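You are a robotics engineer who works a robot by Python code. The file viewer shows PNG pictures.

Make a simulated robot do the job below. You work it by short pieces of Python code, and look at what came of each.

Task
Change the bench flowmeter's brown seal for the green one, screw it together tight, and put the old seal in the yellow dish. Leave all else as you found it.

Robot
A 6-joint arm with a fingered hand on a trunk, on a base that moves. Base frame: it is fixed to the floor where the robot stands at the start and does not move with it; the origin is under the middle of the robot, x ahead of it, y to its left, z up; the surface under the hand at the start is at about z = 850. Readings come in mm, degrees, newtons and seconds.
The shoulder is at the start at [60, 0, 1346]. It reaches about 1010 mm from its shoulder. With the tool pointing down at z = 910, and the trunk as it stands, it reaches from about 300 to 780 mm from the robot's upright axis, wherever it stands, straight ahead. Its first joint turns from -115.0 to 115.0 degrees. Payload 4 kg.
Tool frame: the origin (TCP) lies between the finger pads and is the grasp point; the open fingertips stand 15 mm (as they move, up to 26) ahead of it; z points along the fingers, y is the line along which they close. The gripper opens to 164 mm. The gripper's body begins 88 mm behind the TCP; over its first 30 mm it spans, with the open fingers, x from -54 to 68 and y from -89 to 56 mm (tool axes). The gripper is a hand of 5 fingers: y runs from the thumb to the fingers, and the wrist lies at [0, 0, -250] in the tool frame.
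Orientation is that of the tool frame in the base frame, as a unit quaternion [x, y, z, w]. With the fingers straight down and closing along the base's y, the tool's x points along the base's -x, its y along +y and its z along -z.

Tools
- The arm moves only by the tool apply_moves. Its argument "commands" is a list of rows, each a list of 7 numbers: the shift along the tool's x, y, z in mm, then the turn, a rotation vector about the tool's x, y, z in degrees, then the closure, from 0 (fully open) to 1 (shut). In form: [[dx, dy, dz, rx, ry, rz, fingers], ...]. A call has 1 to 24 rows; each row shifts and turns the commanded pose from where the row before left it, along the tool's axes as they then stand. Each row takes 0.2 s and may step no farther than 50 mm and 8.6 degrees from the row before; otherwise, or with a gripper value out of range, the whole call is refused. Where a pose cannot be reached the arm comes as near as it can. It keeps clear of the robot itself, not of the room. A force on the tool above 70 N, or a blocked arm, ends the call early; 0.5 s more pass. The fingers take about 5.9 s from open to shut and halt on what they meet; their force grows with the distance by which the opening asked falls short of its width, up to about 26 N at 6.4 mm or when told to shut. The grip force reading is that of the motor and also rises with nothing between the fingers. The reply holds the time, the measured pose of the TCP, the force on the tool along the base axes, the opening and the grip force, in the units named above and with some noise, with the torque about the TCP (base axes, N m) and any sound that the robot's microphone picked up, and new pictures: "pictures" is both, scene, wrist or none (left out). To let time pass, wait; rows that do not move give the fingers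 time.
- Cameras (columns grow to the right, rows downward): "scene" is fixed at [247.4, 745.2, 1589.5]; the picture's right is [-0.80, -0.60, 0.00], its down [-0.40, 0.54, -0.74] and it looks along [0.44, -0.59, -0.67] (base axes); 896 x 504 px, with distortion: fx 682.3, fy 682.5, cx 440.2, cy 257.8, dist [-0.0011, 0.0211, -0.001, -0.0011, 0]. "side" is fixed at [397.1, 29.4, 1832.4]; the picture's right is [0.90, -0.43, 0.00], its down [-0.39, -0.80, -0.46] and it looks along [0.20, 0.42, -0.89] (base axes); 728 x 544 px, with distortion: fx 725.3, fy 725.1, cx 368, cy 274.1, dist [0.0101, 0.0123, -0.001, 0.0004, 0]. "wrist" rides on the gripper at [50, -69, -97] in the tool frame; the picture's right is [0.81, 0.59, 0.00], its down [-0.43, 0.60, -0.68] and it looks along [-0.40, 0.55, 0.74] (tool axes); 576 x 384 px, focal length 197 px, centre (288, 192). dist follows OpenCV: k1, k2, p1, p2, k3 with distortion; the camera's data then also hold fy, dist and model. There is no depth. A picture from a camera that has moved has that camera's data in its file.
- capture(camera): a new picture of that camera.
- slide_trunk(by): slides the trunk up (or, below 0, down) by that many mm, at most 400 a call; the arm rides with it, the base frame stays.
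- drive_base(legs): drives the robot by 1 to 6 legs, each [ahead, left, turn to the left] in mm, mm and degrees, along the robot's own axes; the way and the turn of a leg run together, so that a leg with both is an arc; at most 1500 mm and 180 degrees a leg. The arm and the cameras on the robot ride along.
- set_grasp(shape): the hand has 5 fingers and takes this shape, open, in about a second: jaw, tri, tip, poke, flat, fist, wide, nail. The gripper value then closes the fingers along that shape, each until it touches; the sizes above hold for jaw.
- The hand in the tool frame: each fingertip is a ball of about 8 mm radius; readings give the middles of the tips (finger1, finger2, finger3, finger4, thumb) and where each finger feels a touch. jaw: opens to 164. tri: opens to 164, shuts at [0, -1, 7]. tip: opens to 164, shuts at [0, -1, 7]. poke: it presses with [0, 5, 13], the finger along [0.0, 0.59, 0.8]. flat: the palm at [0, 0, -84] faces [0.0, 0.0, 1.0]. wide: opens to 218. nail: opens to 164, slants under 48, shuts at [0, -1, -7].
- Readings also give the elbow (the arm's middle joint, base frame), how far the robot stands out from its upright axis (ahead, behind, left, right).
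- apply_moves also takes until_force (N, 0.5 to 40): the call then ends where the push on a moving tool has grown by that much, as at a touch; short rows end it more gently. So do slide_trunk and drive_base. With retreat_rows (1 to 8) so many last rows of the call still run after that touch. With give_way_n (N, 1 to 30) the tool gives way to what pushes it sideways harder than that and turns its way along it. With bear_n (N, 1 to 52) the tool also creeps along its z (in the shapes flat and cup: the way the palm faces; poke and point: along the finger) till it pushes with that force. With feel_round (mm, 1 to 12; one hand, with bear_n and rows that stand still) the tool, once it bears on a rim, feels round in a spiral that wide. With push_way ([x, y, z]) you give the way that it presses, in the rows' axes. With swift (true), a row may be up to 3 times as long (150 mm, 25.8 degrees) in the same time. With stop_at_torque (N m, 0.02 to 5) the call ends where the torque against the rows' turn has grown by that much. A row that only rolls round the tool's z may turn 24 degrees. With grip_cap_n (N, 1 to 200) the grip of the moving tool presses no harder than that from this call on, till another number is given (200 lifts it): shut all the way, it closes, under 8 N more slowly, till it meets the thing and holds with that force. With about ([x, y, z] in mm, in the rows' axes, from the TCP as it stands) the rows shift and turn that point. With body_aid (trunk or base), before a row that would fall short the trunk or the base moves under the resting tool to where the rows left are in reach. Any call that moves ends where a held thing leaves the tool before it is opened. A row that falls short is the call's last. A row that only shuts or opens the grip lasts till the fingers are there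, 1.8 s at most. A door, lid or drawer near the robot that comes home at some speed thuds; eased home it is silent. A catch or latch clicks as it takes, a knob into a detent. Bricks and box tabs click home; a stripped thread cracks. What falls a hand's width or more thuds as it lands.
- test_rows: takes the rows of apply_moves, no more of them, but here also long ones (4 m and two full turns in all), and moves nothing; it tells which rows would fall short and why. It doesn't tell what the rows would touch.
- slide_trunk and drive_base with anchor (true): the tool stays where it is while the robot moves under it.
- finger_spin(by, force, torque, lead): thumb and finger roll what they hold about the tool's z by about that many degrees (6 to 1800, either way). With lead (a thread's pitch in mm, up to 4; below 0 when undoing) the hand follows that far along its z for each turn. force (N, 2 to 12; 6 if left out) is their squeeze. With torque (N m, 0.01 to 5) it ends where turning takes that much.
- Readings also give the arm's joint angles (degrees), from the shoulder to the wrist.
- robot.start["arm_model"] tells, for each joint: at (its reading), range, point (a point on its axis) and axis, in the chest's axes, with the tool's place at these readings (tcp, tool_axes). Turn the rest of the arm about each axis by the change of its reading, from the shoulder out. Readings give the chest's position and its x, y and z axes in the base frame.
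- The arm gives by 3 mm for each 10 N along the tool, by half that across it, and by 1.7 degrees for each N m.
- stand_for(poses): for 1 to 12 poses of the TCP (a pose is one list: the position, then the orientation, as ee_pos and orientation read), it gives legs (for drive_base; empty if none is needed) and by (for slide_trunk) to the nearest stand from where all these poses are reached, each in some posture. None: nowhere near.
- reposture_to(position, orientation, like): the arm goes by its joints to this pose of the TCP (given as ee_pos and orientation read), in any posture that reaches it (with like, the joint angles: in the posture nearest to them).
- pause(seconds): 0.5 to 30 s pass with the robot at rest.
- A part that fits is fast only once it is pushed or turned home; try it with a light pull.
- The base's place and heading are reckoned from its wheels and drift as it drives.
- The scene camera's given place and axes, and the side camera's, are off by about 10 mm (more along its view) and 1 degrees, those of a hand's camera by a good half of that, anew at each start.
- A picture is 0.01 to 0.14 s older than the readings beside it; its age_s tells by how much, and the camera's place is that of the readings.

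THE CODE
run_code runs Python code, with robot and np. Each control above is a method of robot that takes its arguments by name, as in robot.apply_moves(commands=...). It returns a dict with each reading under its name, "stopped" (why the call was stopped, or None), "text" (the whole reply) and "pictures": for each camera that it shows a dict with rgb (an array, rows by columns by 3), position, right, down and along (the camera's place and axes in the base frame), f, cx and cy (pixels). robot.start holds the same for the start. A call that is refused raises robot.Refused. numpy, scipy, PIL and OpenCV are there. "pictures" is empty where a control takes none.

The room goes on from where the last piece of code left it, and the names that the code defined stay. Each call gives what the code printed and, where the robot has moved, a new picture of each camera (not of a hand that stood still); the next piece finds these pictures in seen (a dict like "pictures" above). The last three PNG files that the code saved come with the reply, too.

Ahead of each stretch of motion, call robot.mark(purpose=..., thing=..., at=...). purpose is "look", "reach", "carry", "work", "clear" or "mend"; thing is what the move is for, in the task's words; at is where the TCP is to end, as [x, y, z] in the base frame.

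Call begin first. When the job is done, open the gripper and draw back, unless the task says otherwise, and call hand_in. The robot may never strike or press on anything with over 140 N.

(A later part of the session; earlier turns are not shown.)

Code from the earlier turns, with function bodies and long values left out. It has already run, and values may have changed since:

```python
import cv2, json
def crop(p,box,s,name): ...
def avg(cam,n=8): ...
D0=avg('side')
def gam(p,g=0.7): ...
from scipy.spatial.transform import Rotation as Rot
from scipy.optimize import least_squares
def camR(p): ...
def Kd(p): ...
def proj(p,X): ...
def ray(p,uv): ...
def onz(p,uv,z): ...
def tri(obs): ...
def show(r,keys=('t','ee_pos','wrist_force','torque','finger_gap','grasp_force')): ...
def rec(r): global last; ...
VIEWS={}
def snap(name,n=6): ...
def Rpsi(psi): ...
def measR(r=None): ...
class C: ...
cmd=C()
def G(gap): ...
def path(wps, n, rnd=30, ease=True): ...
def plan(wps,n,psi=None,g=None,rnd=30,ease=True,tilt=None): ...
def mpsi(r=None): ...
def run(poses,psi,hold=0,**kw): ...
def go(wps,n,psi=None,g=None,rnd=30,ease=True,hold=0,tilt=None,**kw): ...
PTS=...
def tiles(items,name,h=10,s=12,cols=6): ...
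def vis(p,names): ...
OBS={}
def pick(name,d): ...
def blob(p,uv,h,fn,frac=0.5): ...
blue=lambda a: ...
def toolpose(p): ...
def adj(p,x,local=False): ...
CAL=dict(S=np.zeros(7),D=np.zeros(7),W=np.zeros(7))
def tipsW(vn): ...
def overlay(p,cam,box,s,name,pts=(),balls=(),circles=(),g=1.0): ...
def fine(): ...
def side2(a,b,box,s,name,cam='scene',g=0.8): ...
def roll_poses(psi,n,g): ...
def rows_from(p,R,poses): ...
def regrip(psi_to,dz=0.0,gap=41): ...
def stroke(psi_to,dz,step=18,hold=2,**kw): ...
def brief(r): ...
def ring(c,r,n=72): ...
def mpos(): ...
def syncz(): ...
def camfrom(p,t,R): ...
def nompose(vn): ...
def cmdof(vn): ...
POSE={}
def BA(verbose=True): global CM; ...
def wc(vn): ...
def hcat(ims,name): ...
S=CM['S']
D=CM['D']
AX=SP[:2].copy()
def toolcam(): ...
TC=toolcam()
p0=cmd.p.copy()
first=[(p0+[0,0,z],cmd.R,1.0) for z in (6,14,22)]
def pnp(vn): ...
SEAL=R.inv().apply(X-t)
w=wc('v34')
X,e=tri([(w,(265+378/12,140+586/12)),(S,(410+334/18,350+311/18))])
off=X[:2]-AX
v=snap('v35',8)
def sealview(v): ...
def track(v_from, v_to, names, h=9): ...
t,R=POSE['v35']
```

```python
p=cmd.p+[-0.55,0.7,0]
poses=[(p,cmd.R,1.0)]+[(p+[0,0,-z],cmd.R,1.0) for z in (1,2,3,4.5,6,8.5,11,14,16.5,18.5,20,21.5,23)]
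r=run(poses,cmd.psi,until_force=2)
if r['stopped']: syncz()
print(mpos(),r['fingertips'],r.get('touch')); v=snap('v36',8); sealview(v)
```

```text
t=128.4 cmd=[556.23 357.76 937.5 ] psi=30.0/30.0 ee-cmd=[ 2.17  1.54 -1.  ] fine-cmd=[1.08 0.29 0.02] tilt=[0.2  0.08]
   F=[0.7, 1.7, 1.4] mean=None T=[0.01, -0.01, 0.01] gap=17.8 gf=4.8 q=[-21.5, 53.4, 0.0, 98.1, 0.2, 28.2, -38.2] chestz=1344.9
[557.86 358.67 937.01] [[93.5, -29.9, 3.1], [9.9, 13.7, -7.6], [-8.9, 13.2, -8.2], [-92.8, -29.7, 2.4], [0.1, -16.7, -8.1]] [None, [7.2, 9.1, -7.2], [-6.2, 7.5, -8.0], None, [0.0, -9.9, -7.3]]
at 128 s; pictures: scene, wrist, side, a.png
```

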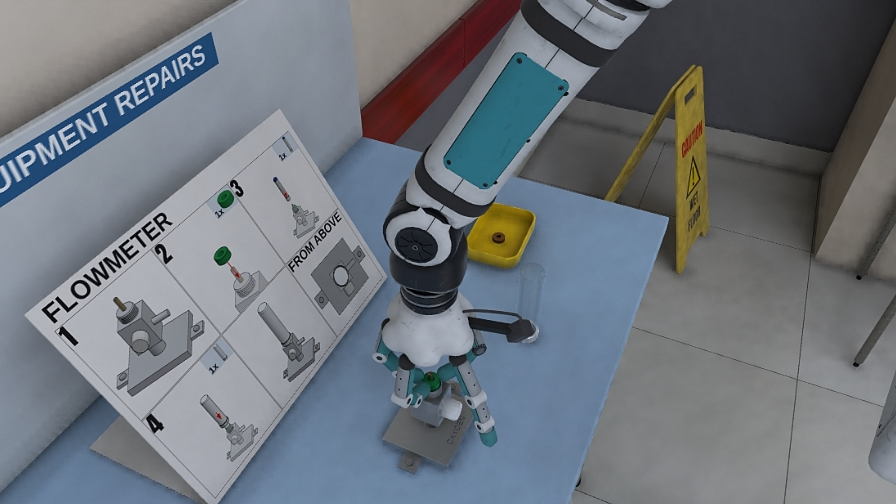

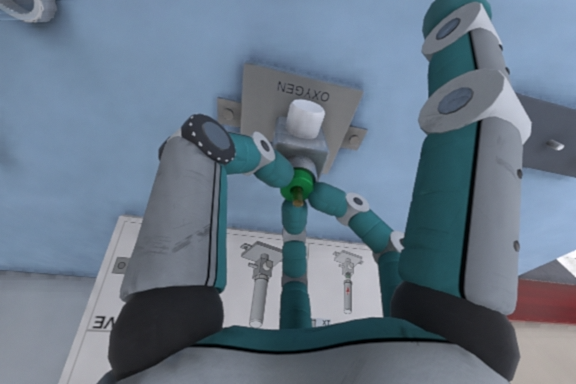

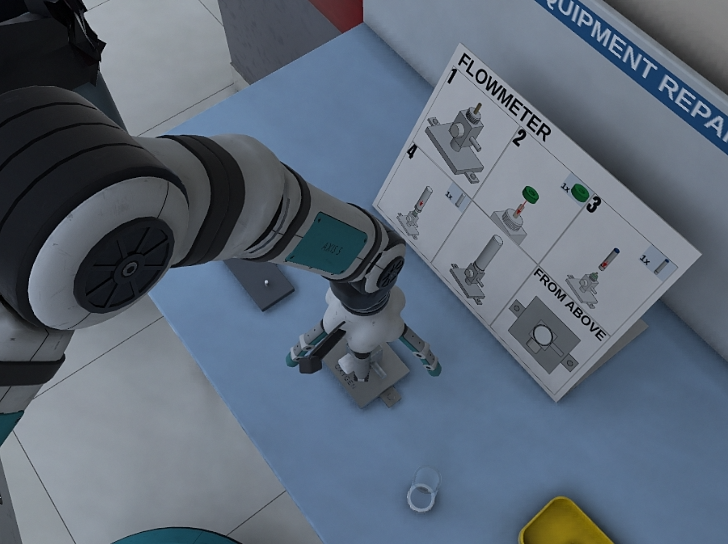

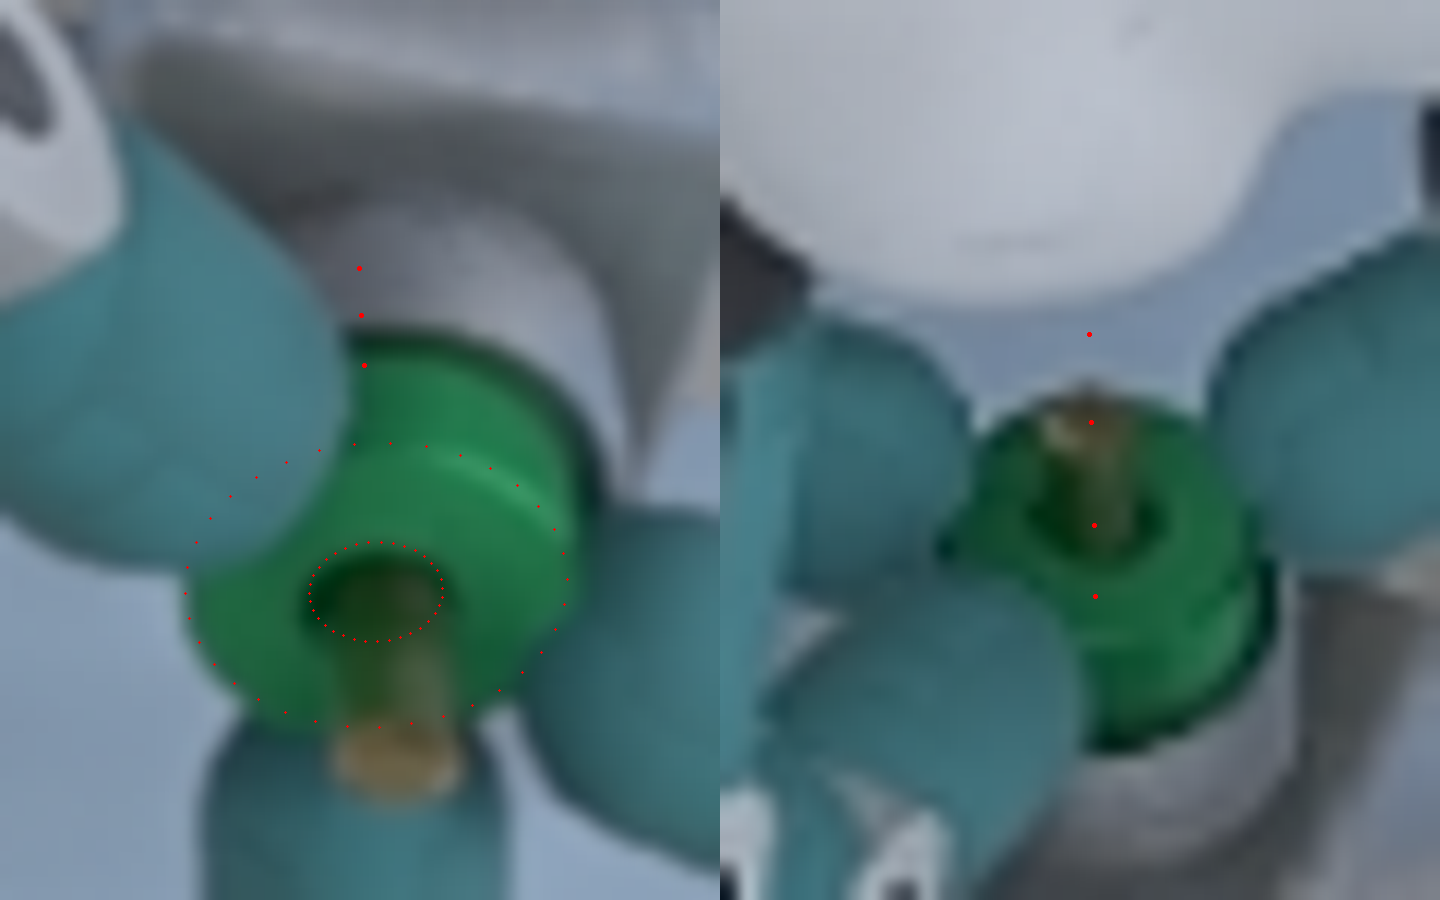

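```python
robot.mark(purpose='clear',thing='green seal',at=[550,380,1005])
poses,ps=plan([[cmd.p[0],cmd.p[1],990],[550,380,1005]],6,g=G(44),rnd=12,tilt=[-0.2,0.1,0])
r=run([(cmd.p.copy(),cmd.R,G(29))]+poses,ps)
robot.mark(purpose='reach',thing='flowmeter inner tube',at=[455.2,655.5,934.5])
r=rec(robot.set_grasp(shape='jaw')); cmd.g=0.; brief(r); v=snap('v37',6)
crop(gam(v['scene'],0.8),(400,360,460,420),10,'b.png')
c,e=blob(VIEWS['v28']['side'],(212.5,197),12,blue); print(c,e,onz(D,c,859.3+96.4))
r=go([[454.7,654.2,1015],[454.7,654.2,934]],23,psi=35,g=G(32),rnd=22,tilt=[-0.25,0.2,0]); v=snap('v38')
t,R=nompose('v38')
c,e=blob(v['wrist'],(295,205),26,blue); print(c,e); print(blob(VIEWS['v19']['wrist'],(295,205),26,blue),blob(VIEWS['v20']['wrist'],(295,205),26,blue))
hcat([overlay(VIEWS[k]['wrist'],TC,(235,100,355,240),6,None,circles=[([0,0,-22.5],9),([0,0,75],9.5)]) for k in ('v19','v38')],'a.png')
```

```text
t=131.6 cmd=[ 550.  380. 1005.] psi=30.0/30.0 ee-cmd=[ 0.4  1.3 -2.1] fine-cmd=[ 0.07  0.72 -1.63] tilt=[0.26 0.18]
   F=[-0.6, 0.3, -0.4] mean=None T=[0.03, -0.04, 0.03] gap=46.4 gf=0.0 q=[-24.0, 45.1, 0.0, 100.8, 0.1, 33.8, -35.6] chestz=1344.9
t=132.5 cmd=[ 550.  380. 1005.] psi=30.0/30.0 ee-cmd=[ 0.4  1.2 -2.1] fine-cmd=[ 0.16  0.63 -1.64] tilt=[0.26 0.19]
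   F=[0.7, 0.4, 0.3] mean=None T=[0.04, 0.04, 0.03] gap=156.5 gf=0.1 q=[-24.0, 45.1, 0.0, 100.8, 0.1, 33.8, -35.6] chestz=1344.9
[212.76 197.19] [11.74 12.68] [454.84 655.27 955.7 ]
t=137.5 cmd=[454.7 654.2 934. ] psi=35.0/34.7 ee-cmd=[-1.2  0.   0.8] fine-cmd=[ 0.59 -0.24 -0.98] tilt=[0.08 0.02]
   F=[-0.5, -0.8, -0.4] mean=None T=[0.0, -0.01, 0.01] gap=32.7 gf=0.1 q=[-51.2, 64.2, 0.0, 74.4, 0.0, 41.2, -3.6] chestz=1345.1
[297.66 207.75] [27.   31.77]
(array([294.61, 205.63]), array([27.37, 31.18])) (array([296.37, 206.93]), array([26.67, 31.12]))
at 138 s; pictures: scene, wrist, side, b.png, a.png
```

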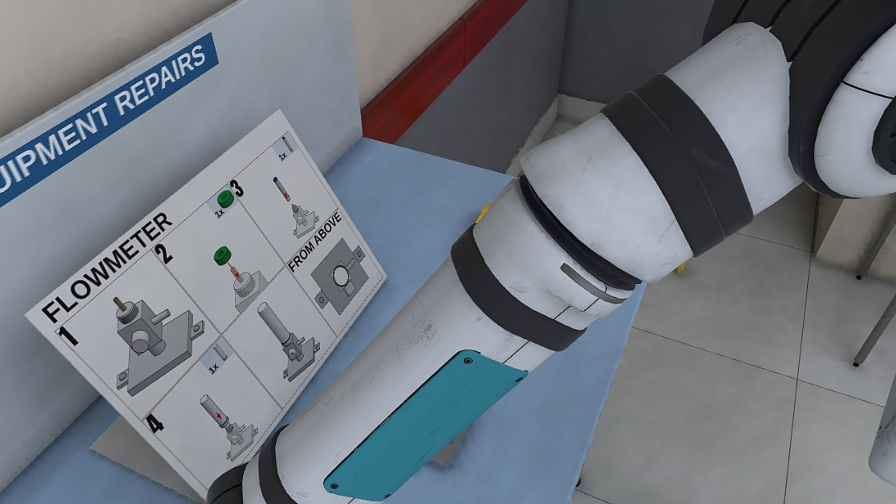

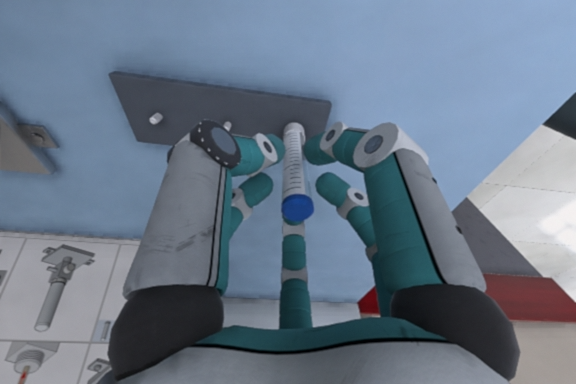

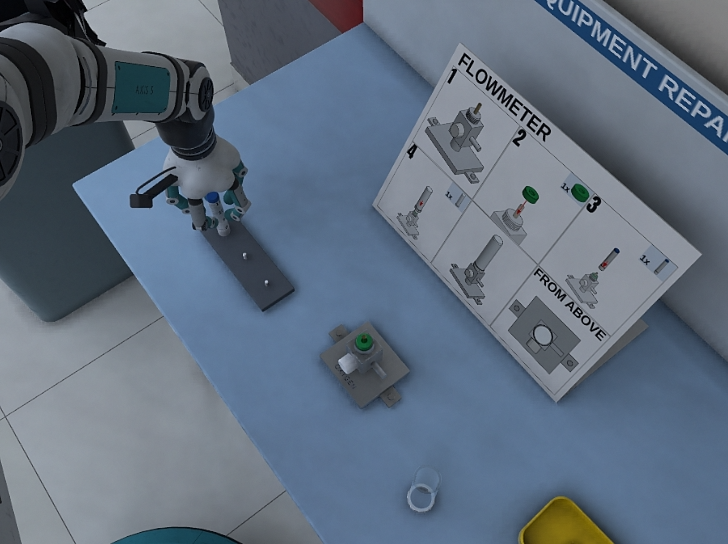

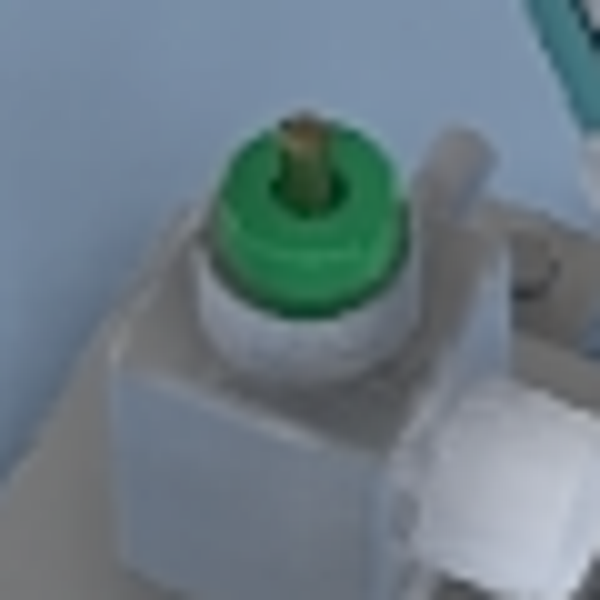

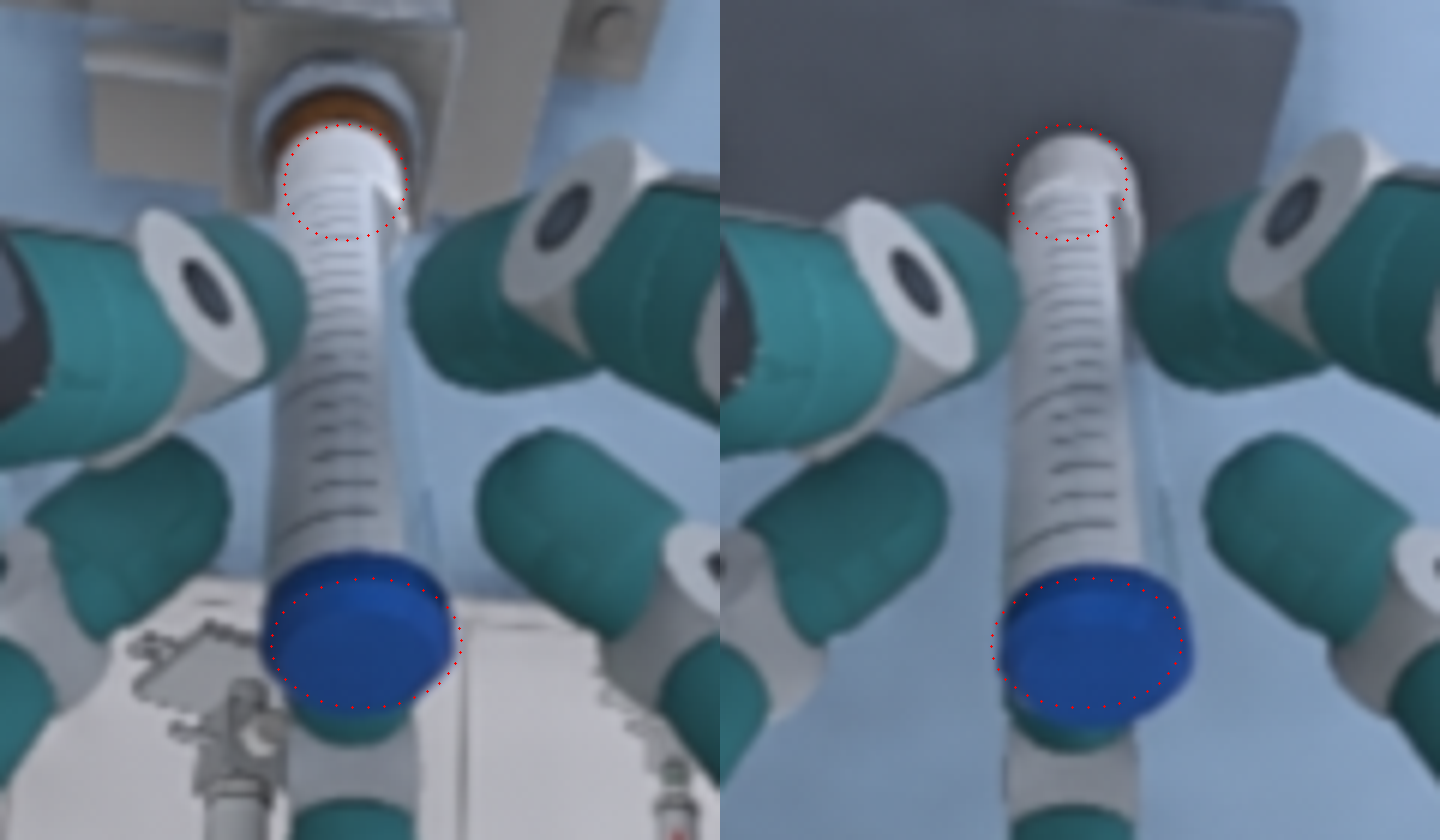

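```python
p=cmd.p+[-0.1,0.9,0]
r=run([(p,cmd.R,G(27))]+[(p,cmd.R,1.0)]*2,cmd.psi,grip_cap_n=14); print(r.get('touch')); v=snap('v39',4)
assert 9<r['finger_gap']<19
robot.mark(purpose='carry',thing='flowmeter inner tube',at=[*AX,1019.5])
p0=cmd.p.copy(); first=[(p0+[0,0,z],cmd.R,1.0) for z in (5,12,22)]
cmd.p=first[-1][0]; poses,ps=plan([[p0[0],p0[1],1070],[557.0,358.7,1070],[557.0,358.7,1046]],16,rnd=40,tilt=[-0.25,0.2,0]); cmd.p=p0
poses+=[(poses[-1][0]+[0,0,-z],poses[-1][1],1.0) for z in (4,7)]
r=run(first+poses,ps); v=snap('v40',8)
def tubeview(k):
    hcat([overlay(VIEWS[j]['wrist'],wc(j),(270,95,315,155),8,None,circles=[([*AX,944.6],10)],g=1) for j in ('v21',k)]+[overlay(VIEWS[j]['scene'],S,(410,345,450,400),9,None,pts=[[*AX,z] for z in (944.6,955.4,964.5,980)],g=0.8) for j in ('v21',k)],'a.png')
track('v21','v40',['A','B','C','D','r1','r3','r4','p1','p2','p3']); tubeview('v40')
```

```text
t=139.1 cmd=[454.6 655.1 934. ] psi=35.0/34.7 ee-cmd=[-1.  -0.5  0.7] fine-cmd=[ 0.9  -0.74 -1.16] tilt=[0.09 0.02]
   F=[0.1, 0.0, 0.6] mean=[-0.01, 0.41, 0.33] T=[0.03, 0.01, 0.01] gap=26.3 gf=13.7 q=[-51.2, 64.3, 0.0, 74.2, 0.0, 41.3, -3.6] chestz=1345.1
[[9.8, -3.6, 3.6], [5.6, 7.3, 2.2], [-5.1, 5.5, 3.2], [-8.0, -3.8, 2.4], [-0.3, -9.5, 2.9]]
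Traceback (most recent call last):
  File "code49", line 4, in <module>
    assert 9<r['finger_gap']<19
           ^^^^^^^^^^^^^^^^^^^^
AssertionError
at 139 s; pictures: scene, wrist, side
```

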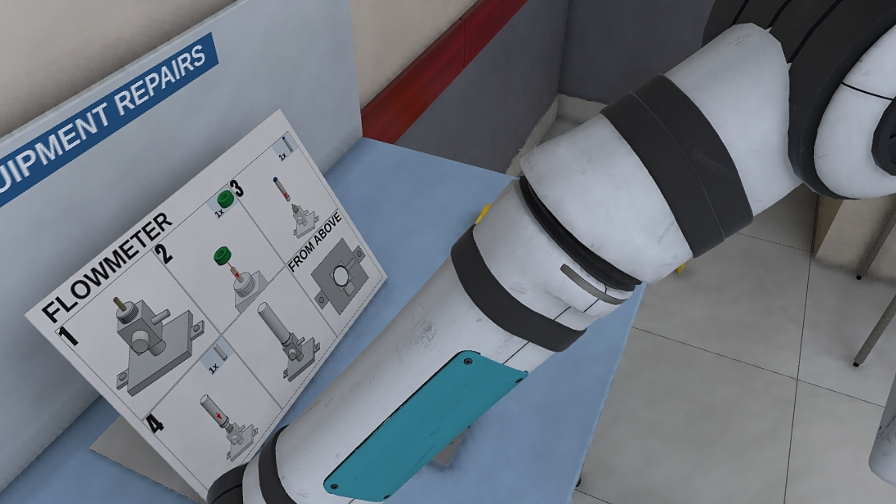

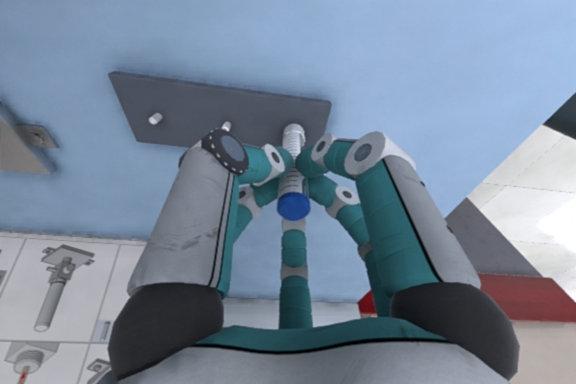

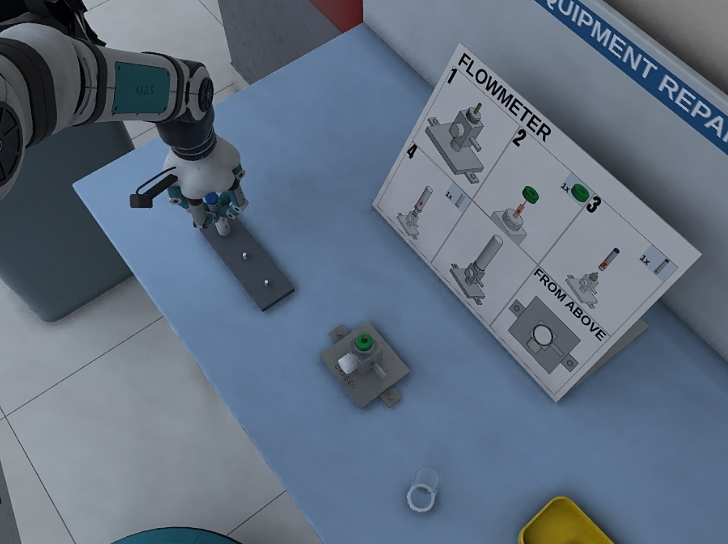

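```python
print(r['fingertips']); print(VIEWS['v20']['r']['fingertips'])
for k in ('v20','v38','v39'): print(k,blob(VIEWS[k]['wrist'],(295,205),26,blue))
for k in ('v38','v39'): print(k,blob(VIEWS[k]['side'],(212.5,197),10,blue))
hcat([overlay(VIEWS[k]['wrist'],TC,(235,100,355,240),4,None,circles=[([0,0,-22.5],9),([0,0,75],9.5)]) for k in ('v20','v38','v39')],'a.png')
```

```text
[[13.9, -5.6, 2.9], [7.7, 11.1, 2.9], [-8.0, 11.5, 3.0], [-13.6, -4.6, 2.3], [-0.4, -14.7, 4.1]]
[[12.3, -4.4, 6.0], [8.2, 12.3, 6.2], [-6.9, 12.2, 5.8], [-13.0, -4.6, 5.9], [0.2, -12.3, 5.9]]
v20 (array([296.37, 206.93]), array([26.67, 31.12]))
v38 (array([297.66, 207.75]), array([27.  , 31.77]))
v39 (array([293.82, 206.25]), array([28.18, 32.88]))
v38 (array([212.72, 197.5 ]), array([11.01, 13.34]))
v39 (array([212.02, 198.66]), array([12.3 , 12.82]))
at 139 s; pictures: a.png
```

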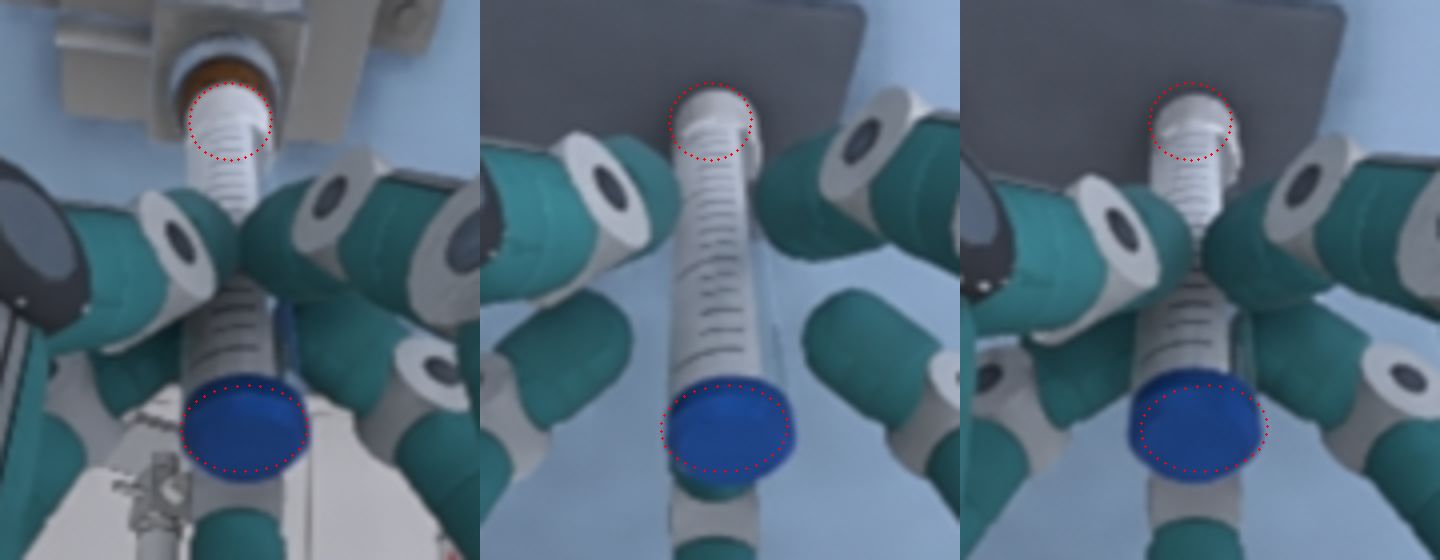

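```python
robot.mark(purpose='carry',thing='flowmeter inner tube',at=[*AX,1017])
p0=cmd.p.copy(); first=[(p0+[0,0,z],cmd.R,1.0) for z in (5,12,22)]
cmd.p=first[-1][0]; poses,ps=plan([[p0[0],p0[1],1070],[557.0,358.7,1070],[557.0,358.7,1050]],16,rnd=40,tilt=[-0.25,0.2,0]); cmd.p=p0
poses+=[(poses[-1][0]+[0,0,-z],poses[-1][1],1.0) for z in (4,7)]
r=run(first+poses,ps); v=snap('v40',8)
def tubeview(k):
    hcat([overlay(VIEWS[j]['wrist'],wc(j),(270,95,315,155),14,None,circles=[([*AX,944.6],10)],g=1) for j in ('v21',k)],'a.png')
    hcat([overlay(VIEWS[j]['scene'],S,(405,295,455,400),10,None,pts=[[*AX,z] for z in (944.6,955.4,970,985,1065)],g=0.8) for j in ('v21',k)],'b.png')
track('v21','v40',['A','B','C','D','r1','r3','r4','p1','p2','p3']); tubeview('v40')
```

```text
t=143.5 cmd=[ 557.   358.7 1043. ] psi=35.0/34.7 ee-cmd=[ 0.7 -0.6 -1.3] fine-cmd=[ 1.92 -1.57 -0.86] tilt=[ 0.12 -0.06]
   F=[0.0, -0.5, -0.6] mean=None T=[0.07, -0.01, -0.01] gap=25.9 gf=13.6 q=[-21.5, 40.1, 0.0, 102.5, 0.0, 37.3, -33.3] chestz=1345.9
v40 cost 106.9 pose [ 557.45  357.53 1042.96] -cmd [ 0.45 -1.17 -0.04]
at 144 s; pictures: scene, wrist, side, a.png, b.png
```

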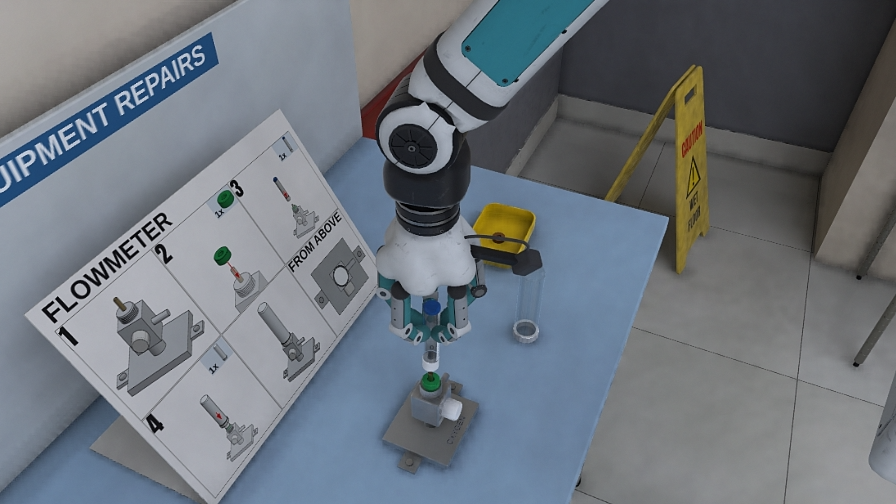

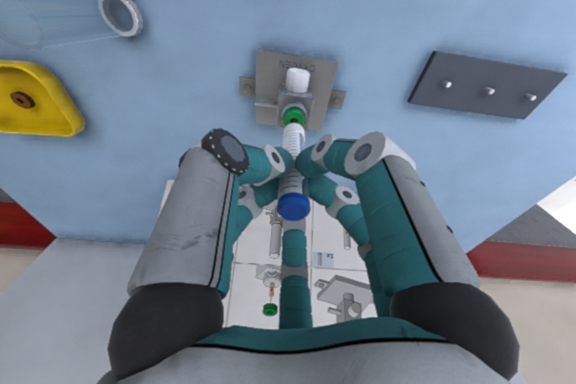

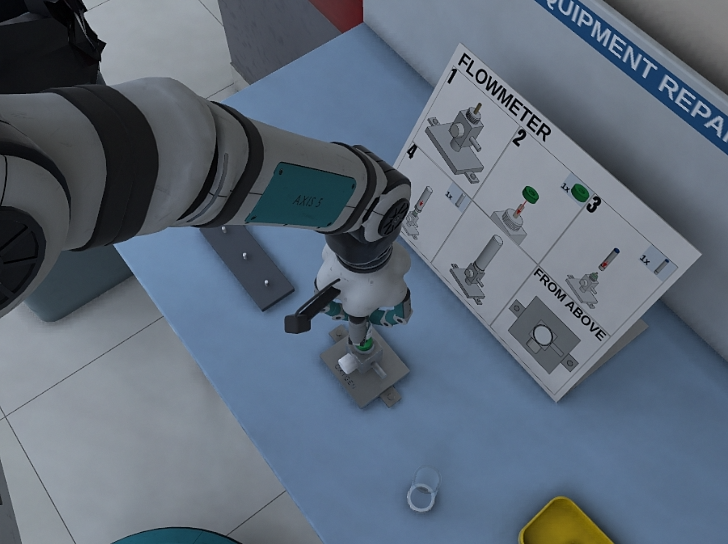

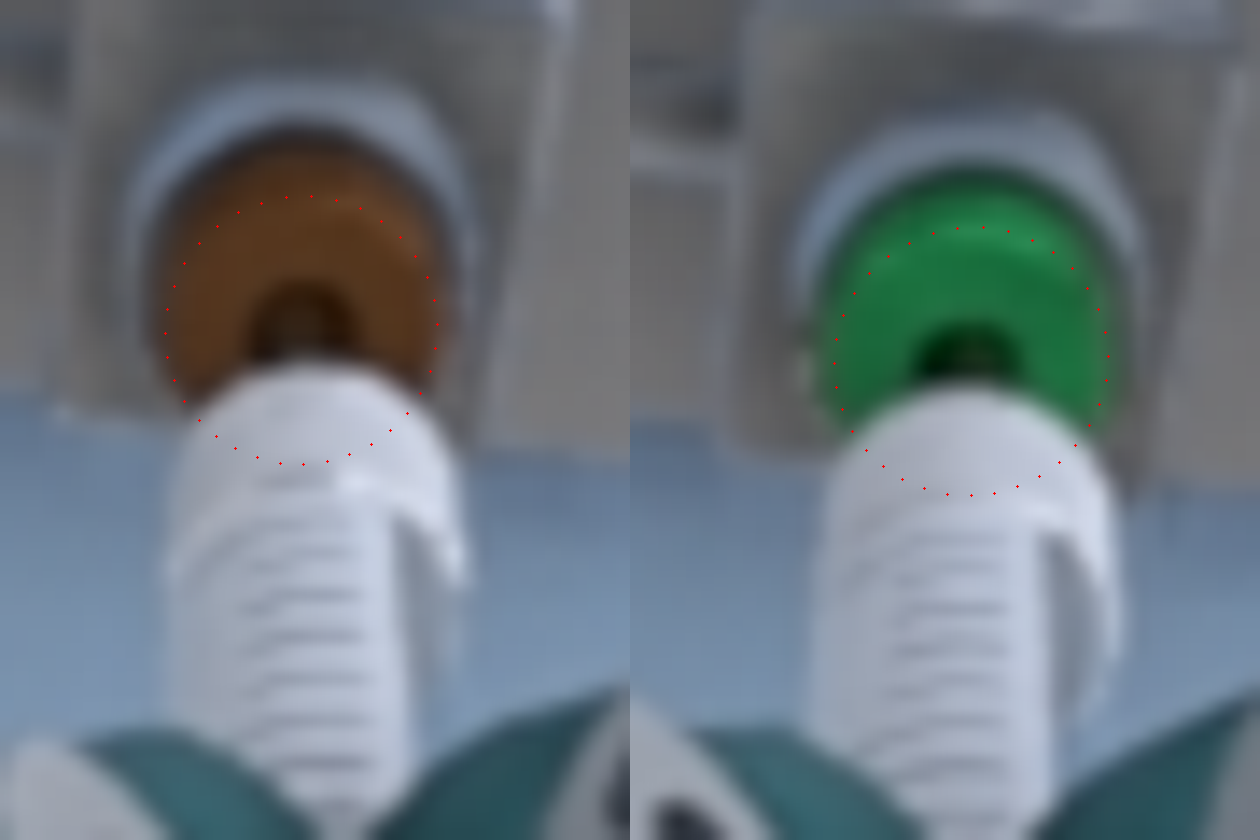

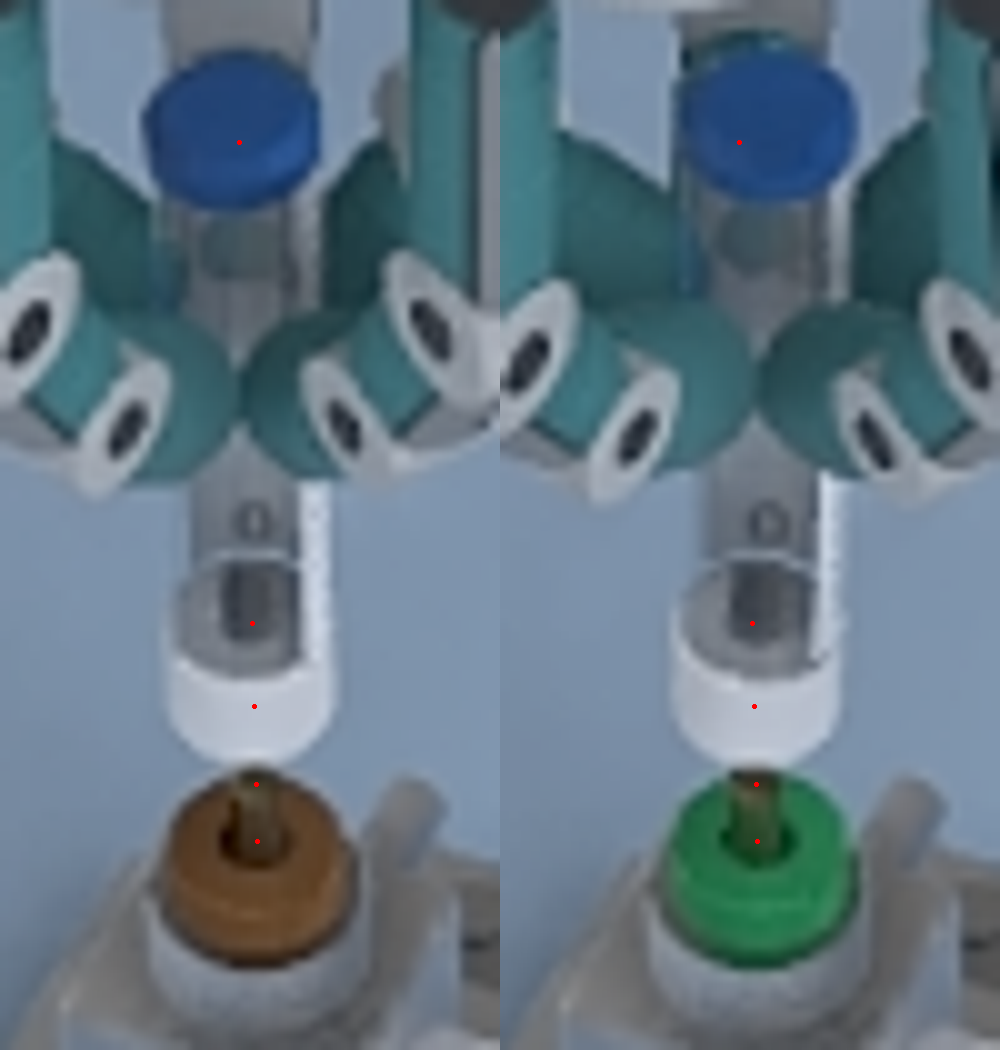

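```python
w=wc('v40'); print({k[1]:np.round(proj(w,PTS[k[1]])-OBS[k],1) for k in OBS if k[0]=='v40'})
for n in ['r1','r3','r4','p1','p2','p3']: OBS.pop(('v40',n),None)
pnp('v40'); w=wc('v40')
for k,us in (('v21',(405+232/10,295+129/10)),('v40',(405+269/10,295+122/10))):
    c,e=blob(VIEWS[k]['wrist'],(295,205),26,blue); X,e=tri([(wc(k),c),(S,us)]); print(k,X,e,X[:2]-AX)
hcat([overlay(p,D,(190,200,310,320),6,None,pts=[PTS[k] for k in ('r1','r2','r3','r4','p1','p2','p3')],g=0.7) for p in (D0,v['side'])],'a.png')
```

```text
{'A': array([-0.2, -0.9]), 'B': array([1.1, 0.3]), 'C': array([-0.6,  3.8]), 'D': array([ 0.1, -1.1]), 'r1': array([-0.2, -0.5]), 'r3': array([ 0.2, -0. ]), 'r4': array([-0.4, -0.3]), 'p1': array([ 0.1, -0.3]), 'p2': array([-0.2, -0.5])}
v40 cost 84.9 pose [ 557.67  357.   1044.36] -cmd [ 0.67 -1.7   1.36]
v21 [ 558.21  360.09 1066.96] [array([-0.1,  0.1]), array([0. , 0.1])] [0.53 0.46]
v40 [ 556.99  355.78 1066.1 ] [array([ 0.5, -1. ]), array([-0.3, -0.5])] [-0.69 -3.84]
at 144 s; pictures: a.png
```

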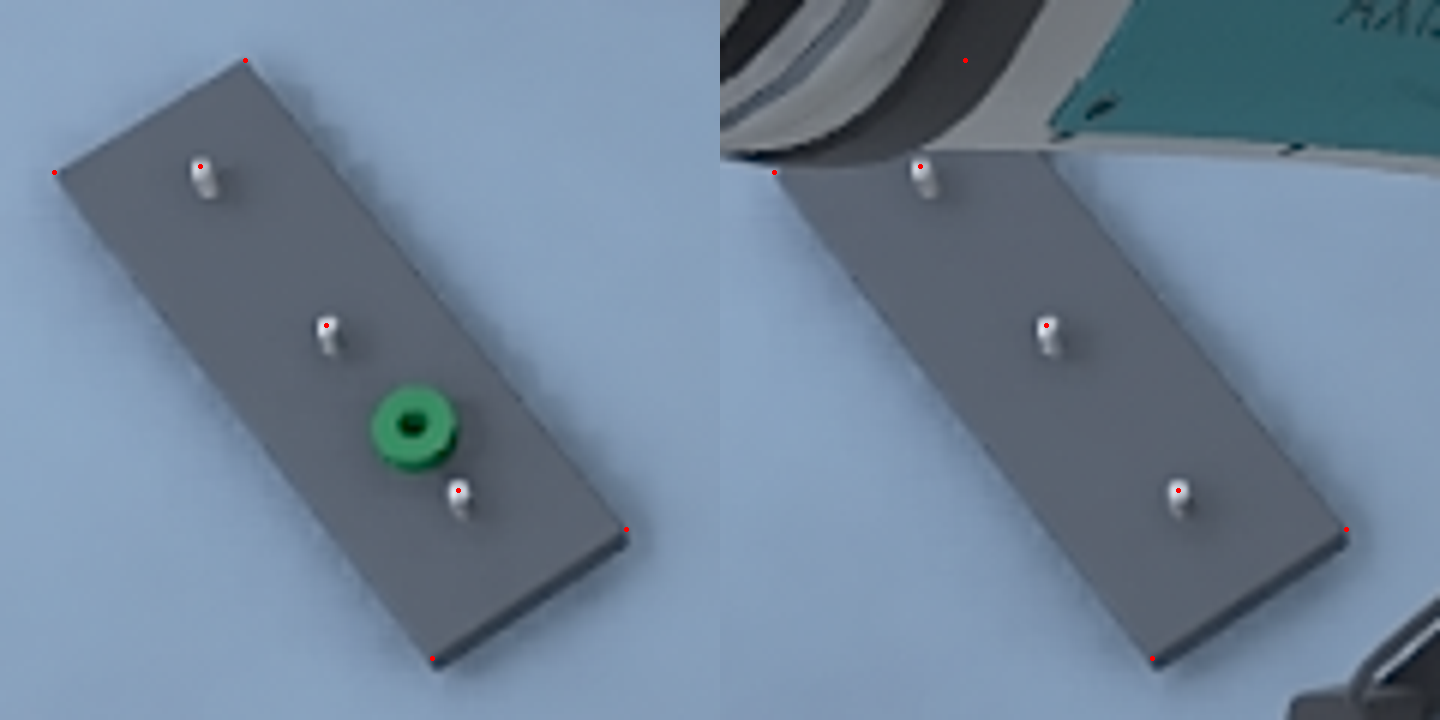

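```python
OBS.pop(('v40','C')); track('v21','v40',['A','B','D','r1','r3','r4','p1','p2'])
c,e=blob(v['wrist'],(295,205),26,blue); X,e=tri([(wc('v40'),c),(S,(405+269/10,295+122/10))]); print(X[:2]-AX,e)
lean=X[:2]-AX-np.array([0.4,-0.6]); TILT=np.array([-0.25,0.2,0])+np.degrees(np.array([lean[1],-lean[0],0])/97); print(TILT)
d=-lean*72/97+[-0.4,0.6]
r=go([cmd.p+[d[0],d[1],-7],cmd.p+[d[0],d[1],-11]],4,rnd=3,ease=False,tilt=TILT,until_force=2.5); v=snap('v41',8)
track('v21','v41',['A','B','D','r1','r3','r4','p1','p2']); tubeview('v41')
```

```text
v40 cost 14.9 pose [ 557.39  357.42 1041.84] -cmd [ 0.39 -1.28 -1.16]
[-1.09 -3.96] [array([-0.3,  0.5]), array([0.1, 0.3])]
[-2.23  1.08  0.  ]
t=145.0 cmd=[ 557.71  361.79 1032.  ] psi=35.0/34.8 ee-cmd=[ 0.29 -1.39 -1.5 ] fine-cmd=[ 1.65 -2.86 -2.19] tilt=[-0.64 -2.19]
   F=[-0.8, -0.8, 0.2] mean=None T=[0.01, 0.02, 0.03] gap=26.0 gf=13.7 q=[-22.5, 42.4, 0.0, 100.4, -2.6, 38.6, -30.2] chestz=1345.9
v41 cost 16.3 pose [ 558.58  361.05 1030.33] -cmd [ 0.87 -0.74 -1.67]
at 145 s; pictures: scene, wrist, side, a.png, b.png
```

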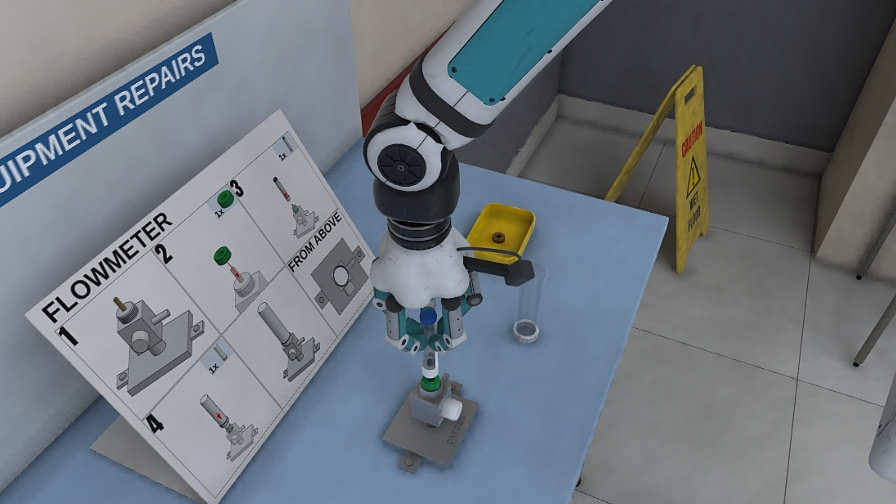

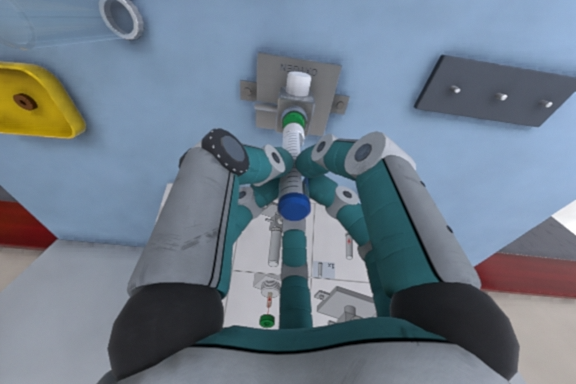

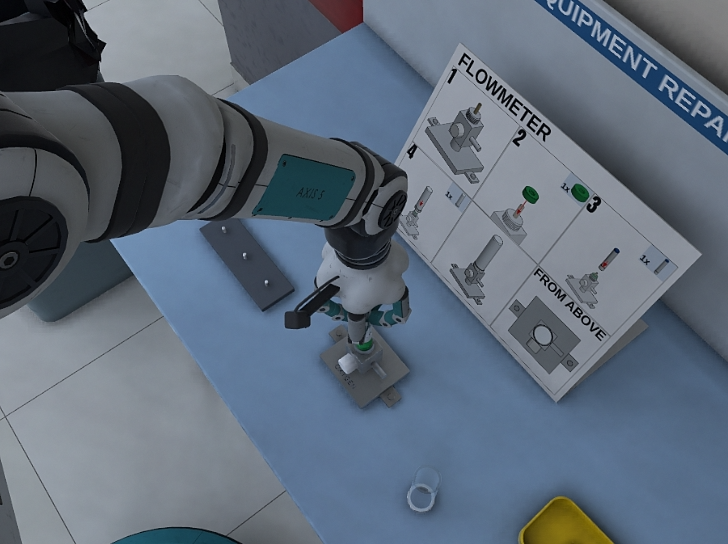

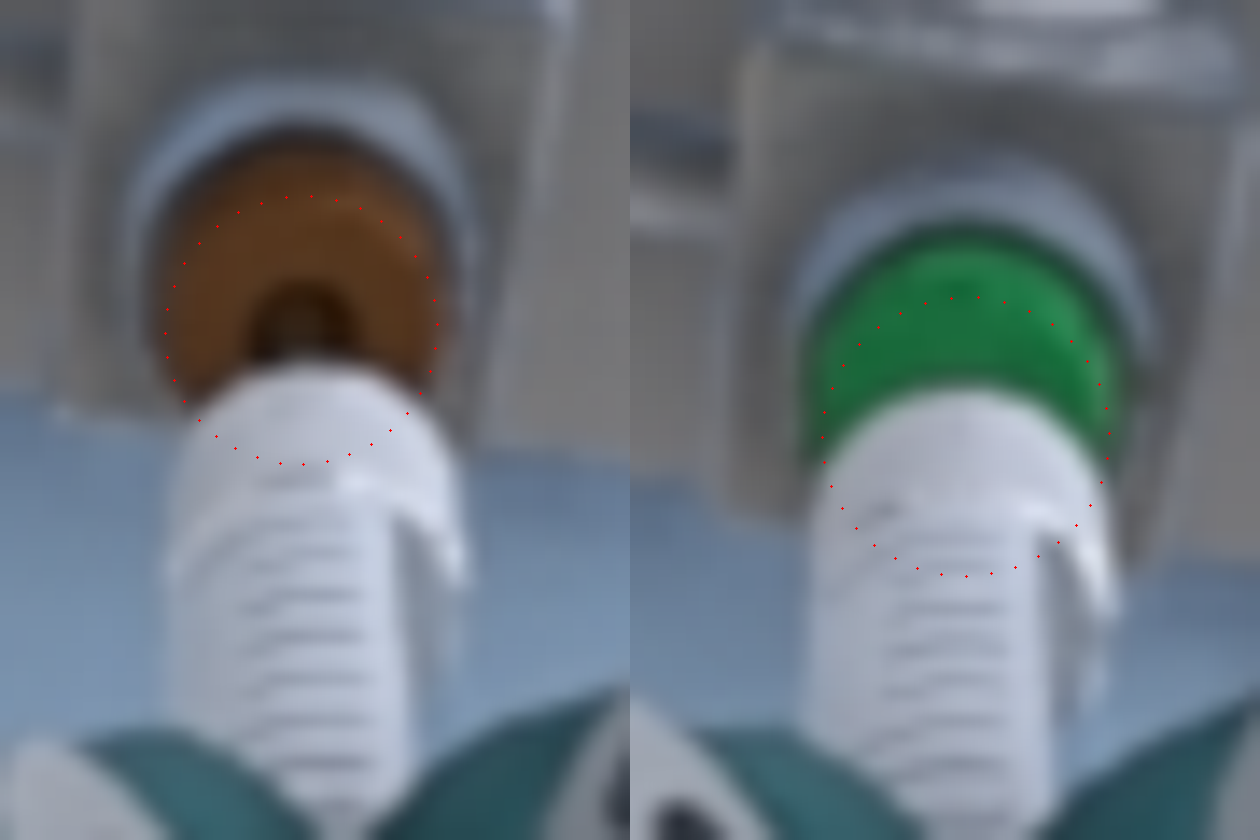

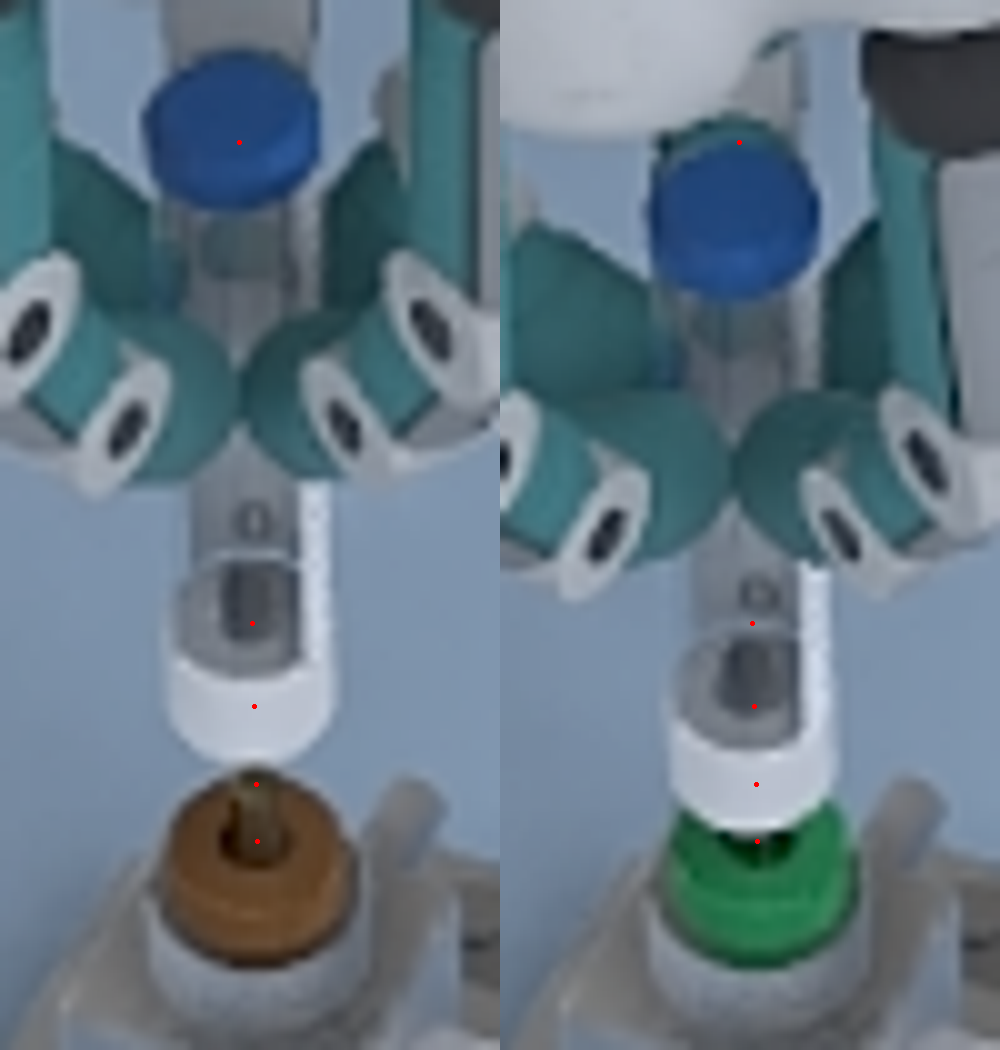

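```python
p=cmd.p+[-0.45,0,0]
poses=[(p+[0,0,-z],cmd.R,1.0) for z in (1,2.5,4,5.5,7.5,10,12,13.5,15,16.5,18,19)]
r=run(poses,cmd.psi,until_force=3.5)
if r['stopped']: syncz()
print(mpos(),r.get('touch')); v=snap('v42',8)
hcat([overlay(VIEWS[j]['scene'],S,(405,305,455,410),10,None,g=0.8) for j in ('v20','v42')],'b.png')
```

```text
STOPPED: stopped in row 11: the force on the tool changed by as much as was asked; the commanded pose now lies on the row's line, as far along as the tool got
  >> stopped in row 11: the force on the tool changed by as much as was asked; the commanded pose now lies on the row's line, as far along as the tool got
t=147.6 cmd=[ 557.26  361.79 1013.  ] psi=35.0/34.8 ee-cmd=[-0.56  0.71  6.8 ] fine-cmd=[0.55 1.39 5.33] tilt=[-0.69 -2.01]
   F=[-0.3, -1.2, 1.2] mean=None T=[-0.04, -0.03, 0.0] gap=25.7 gf=13.8 q=[-22.8, 43.8, 0.0, 100.2, -2.7, 37.3, -29.8] chestz=1345.9
[ 557.25  362.84 1019.06] [[8.9, -3.2, 3.1], [4.7, 6.9, 2.2], [-4.6, 6.4, 3.4], [-8.4, -3.2, 3.2], [0.4, -9.2, 4.0]]
at 148 s; pictures: scene, wrist, side, b.png
```

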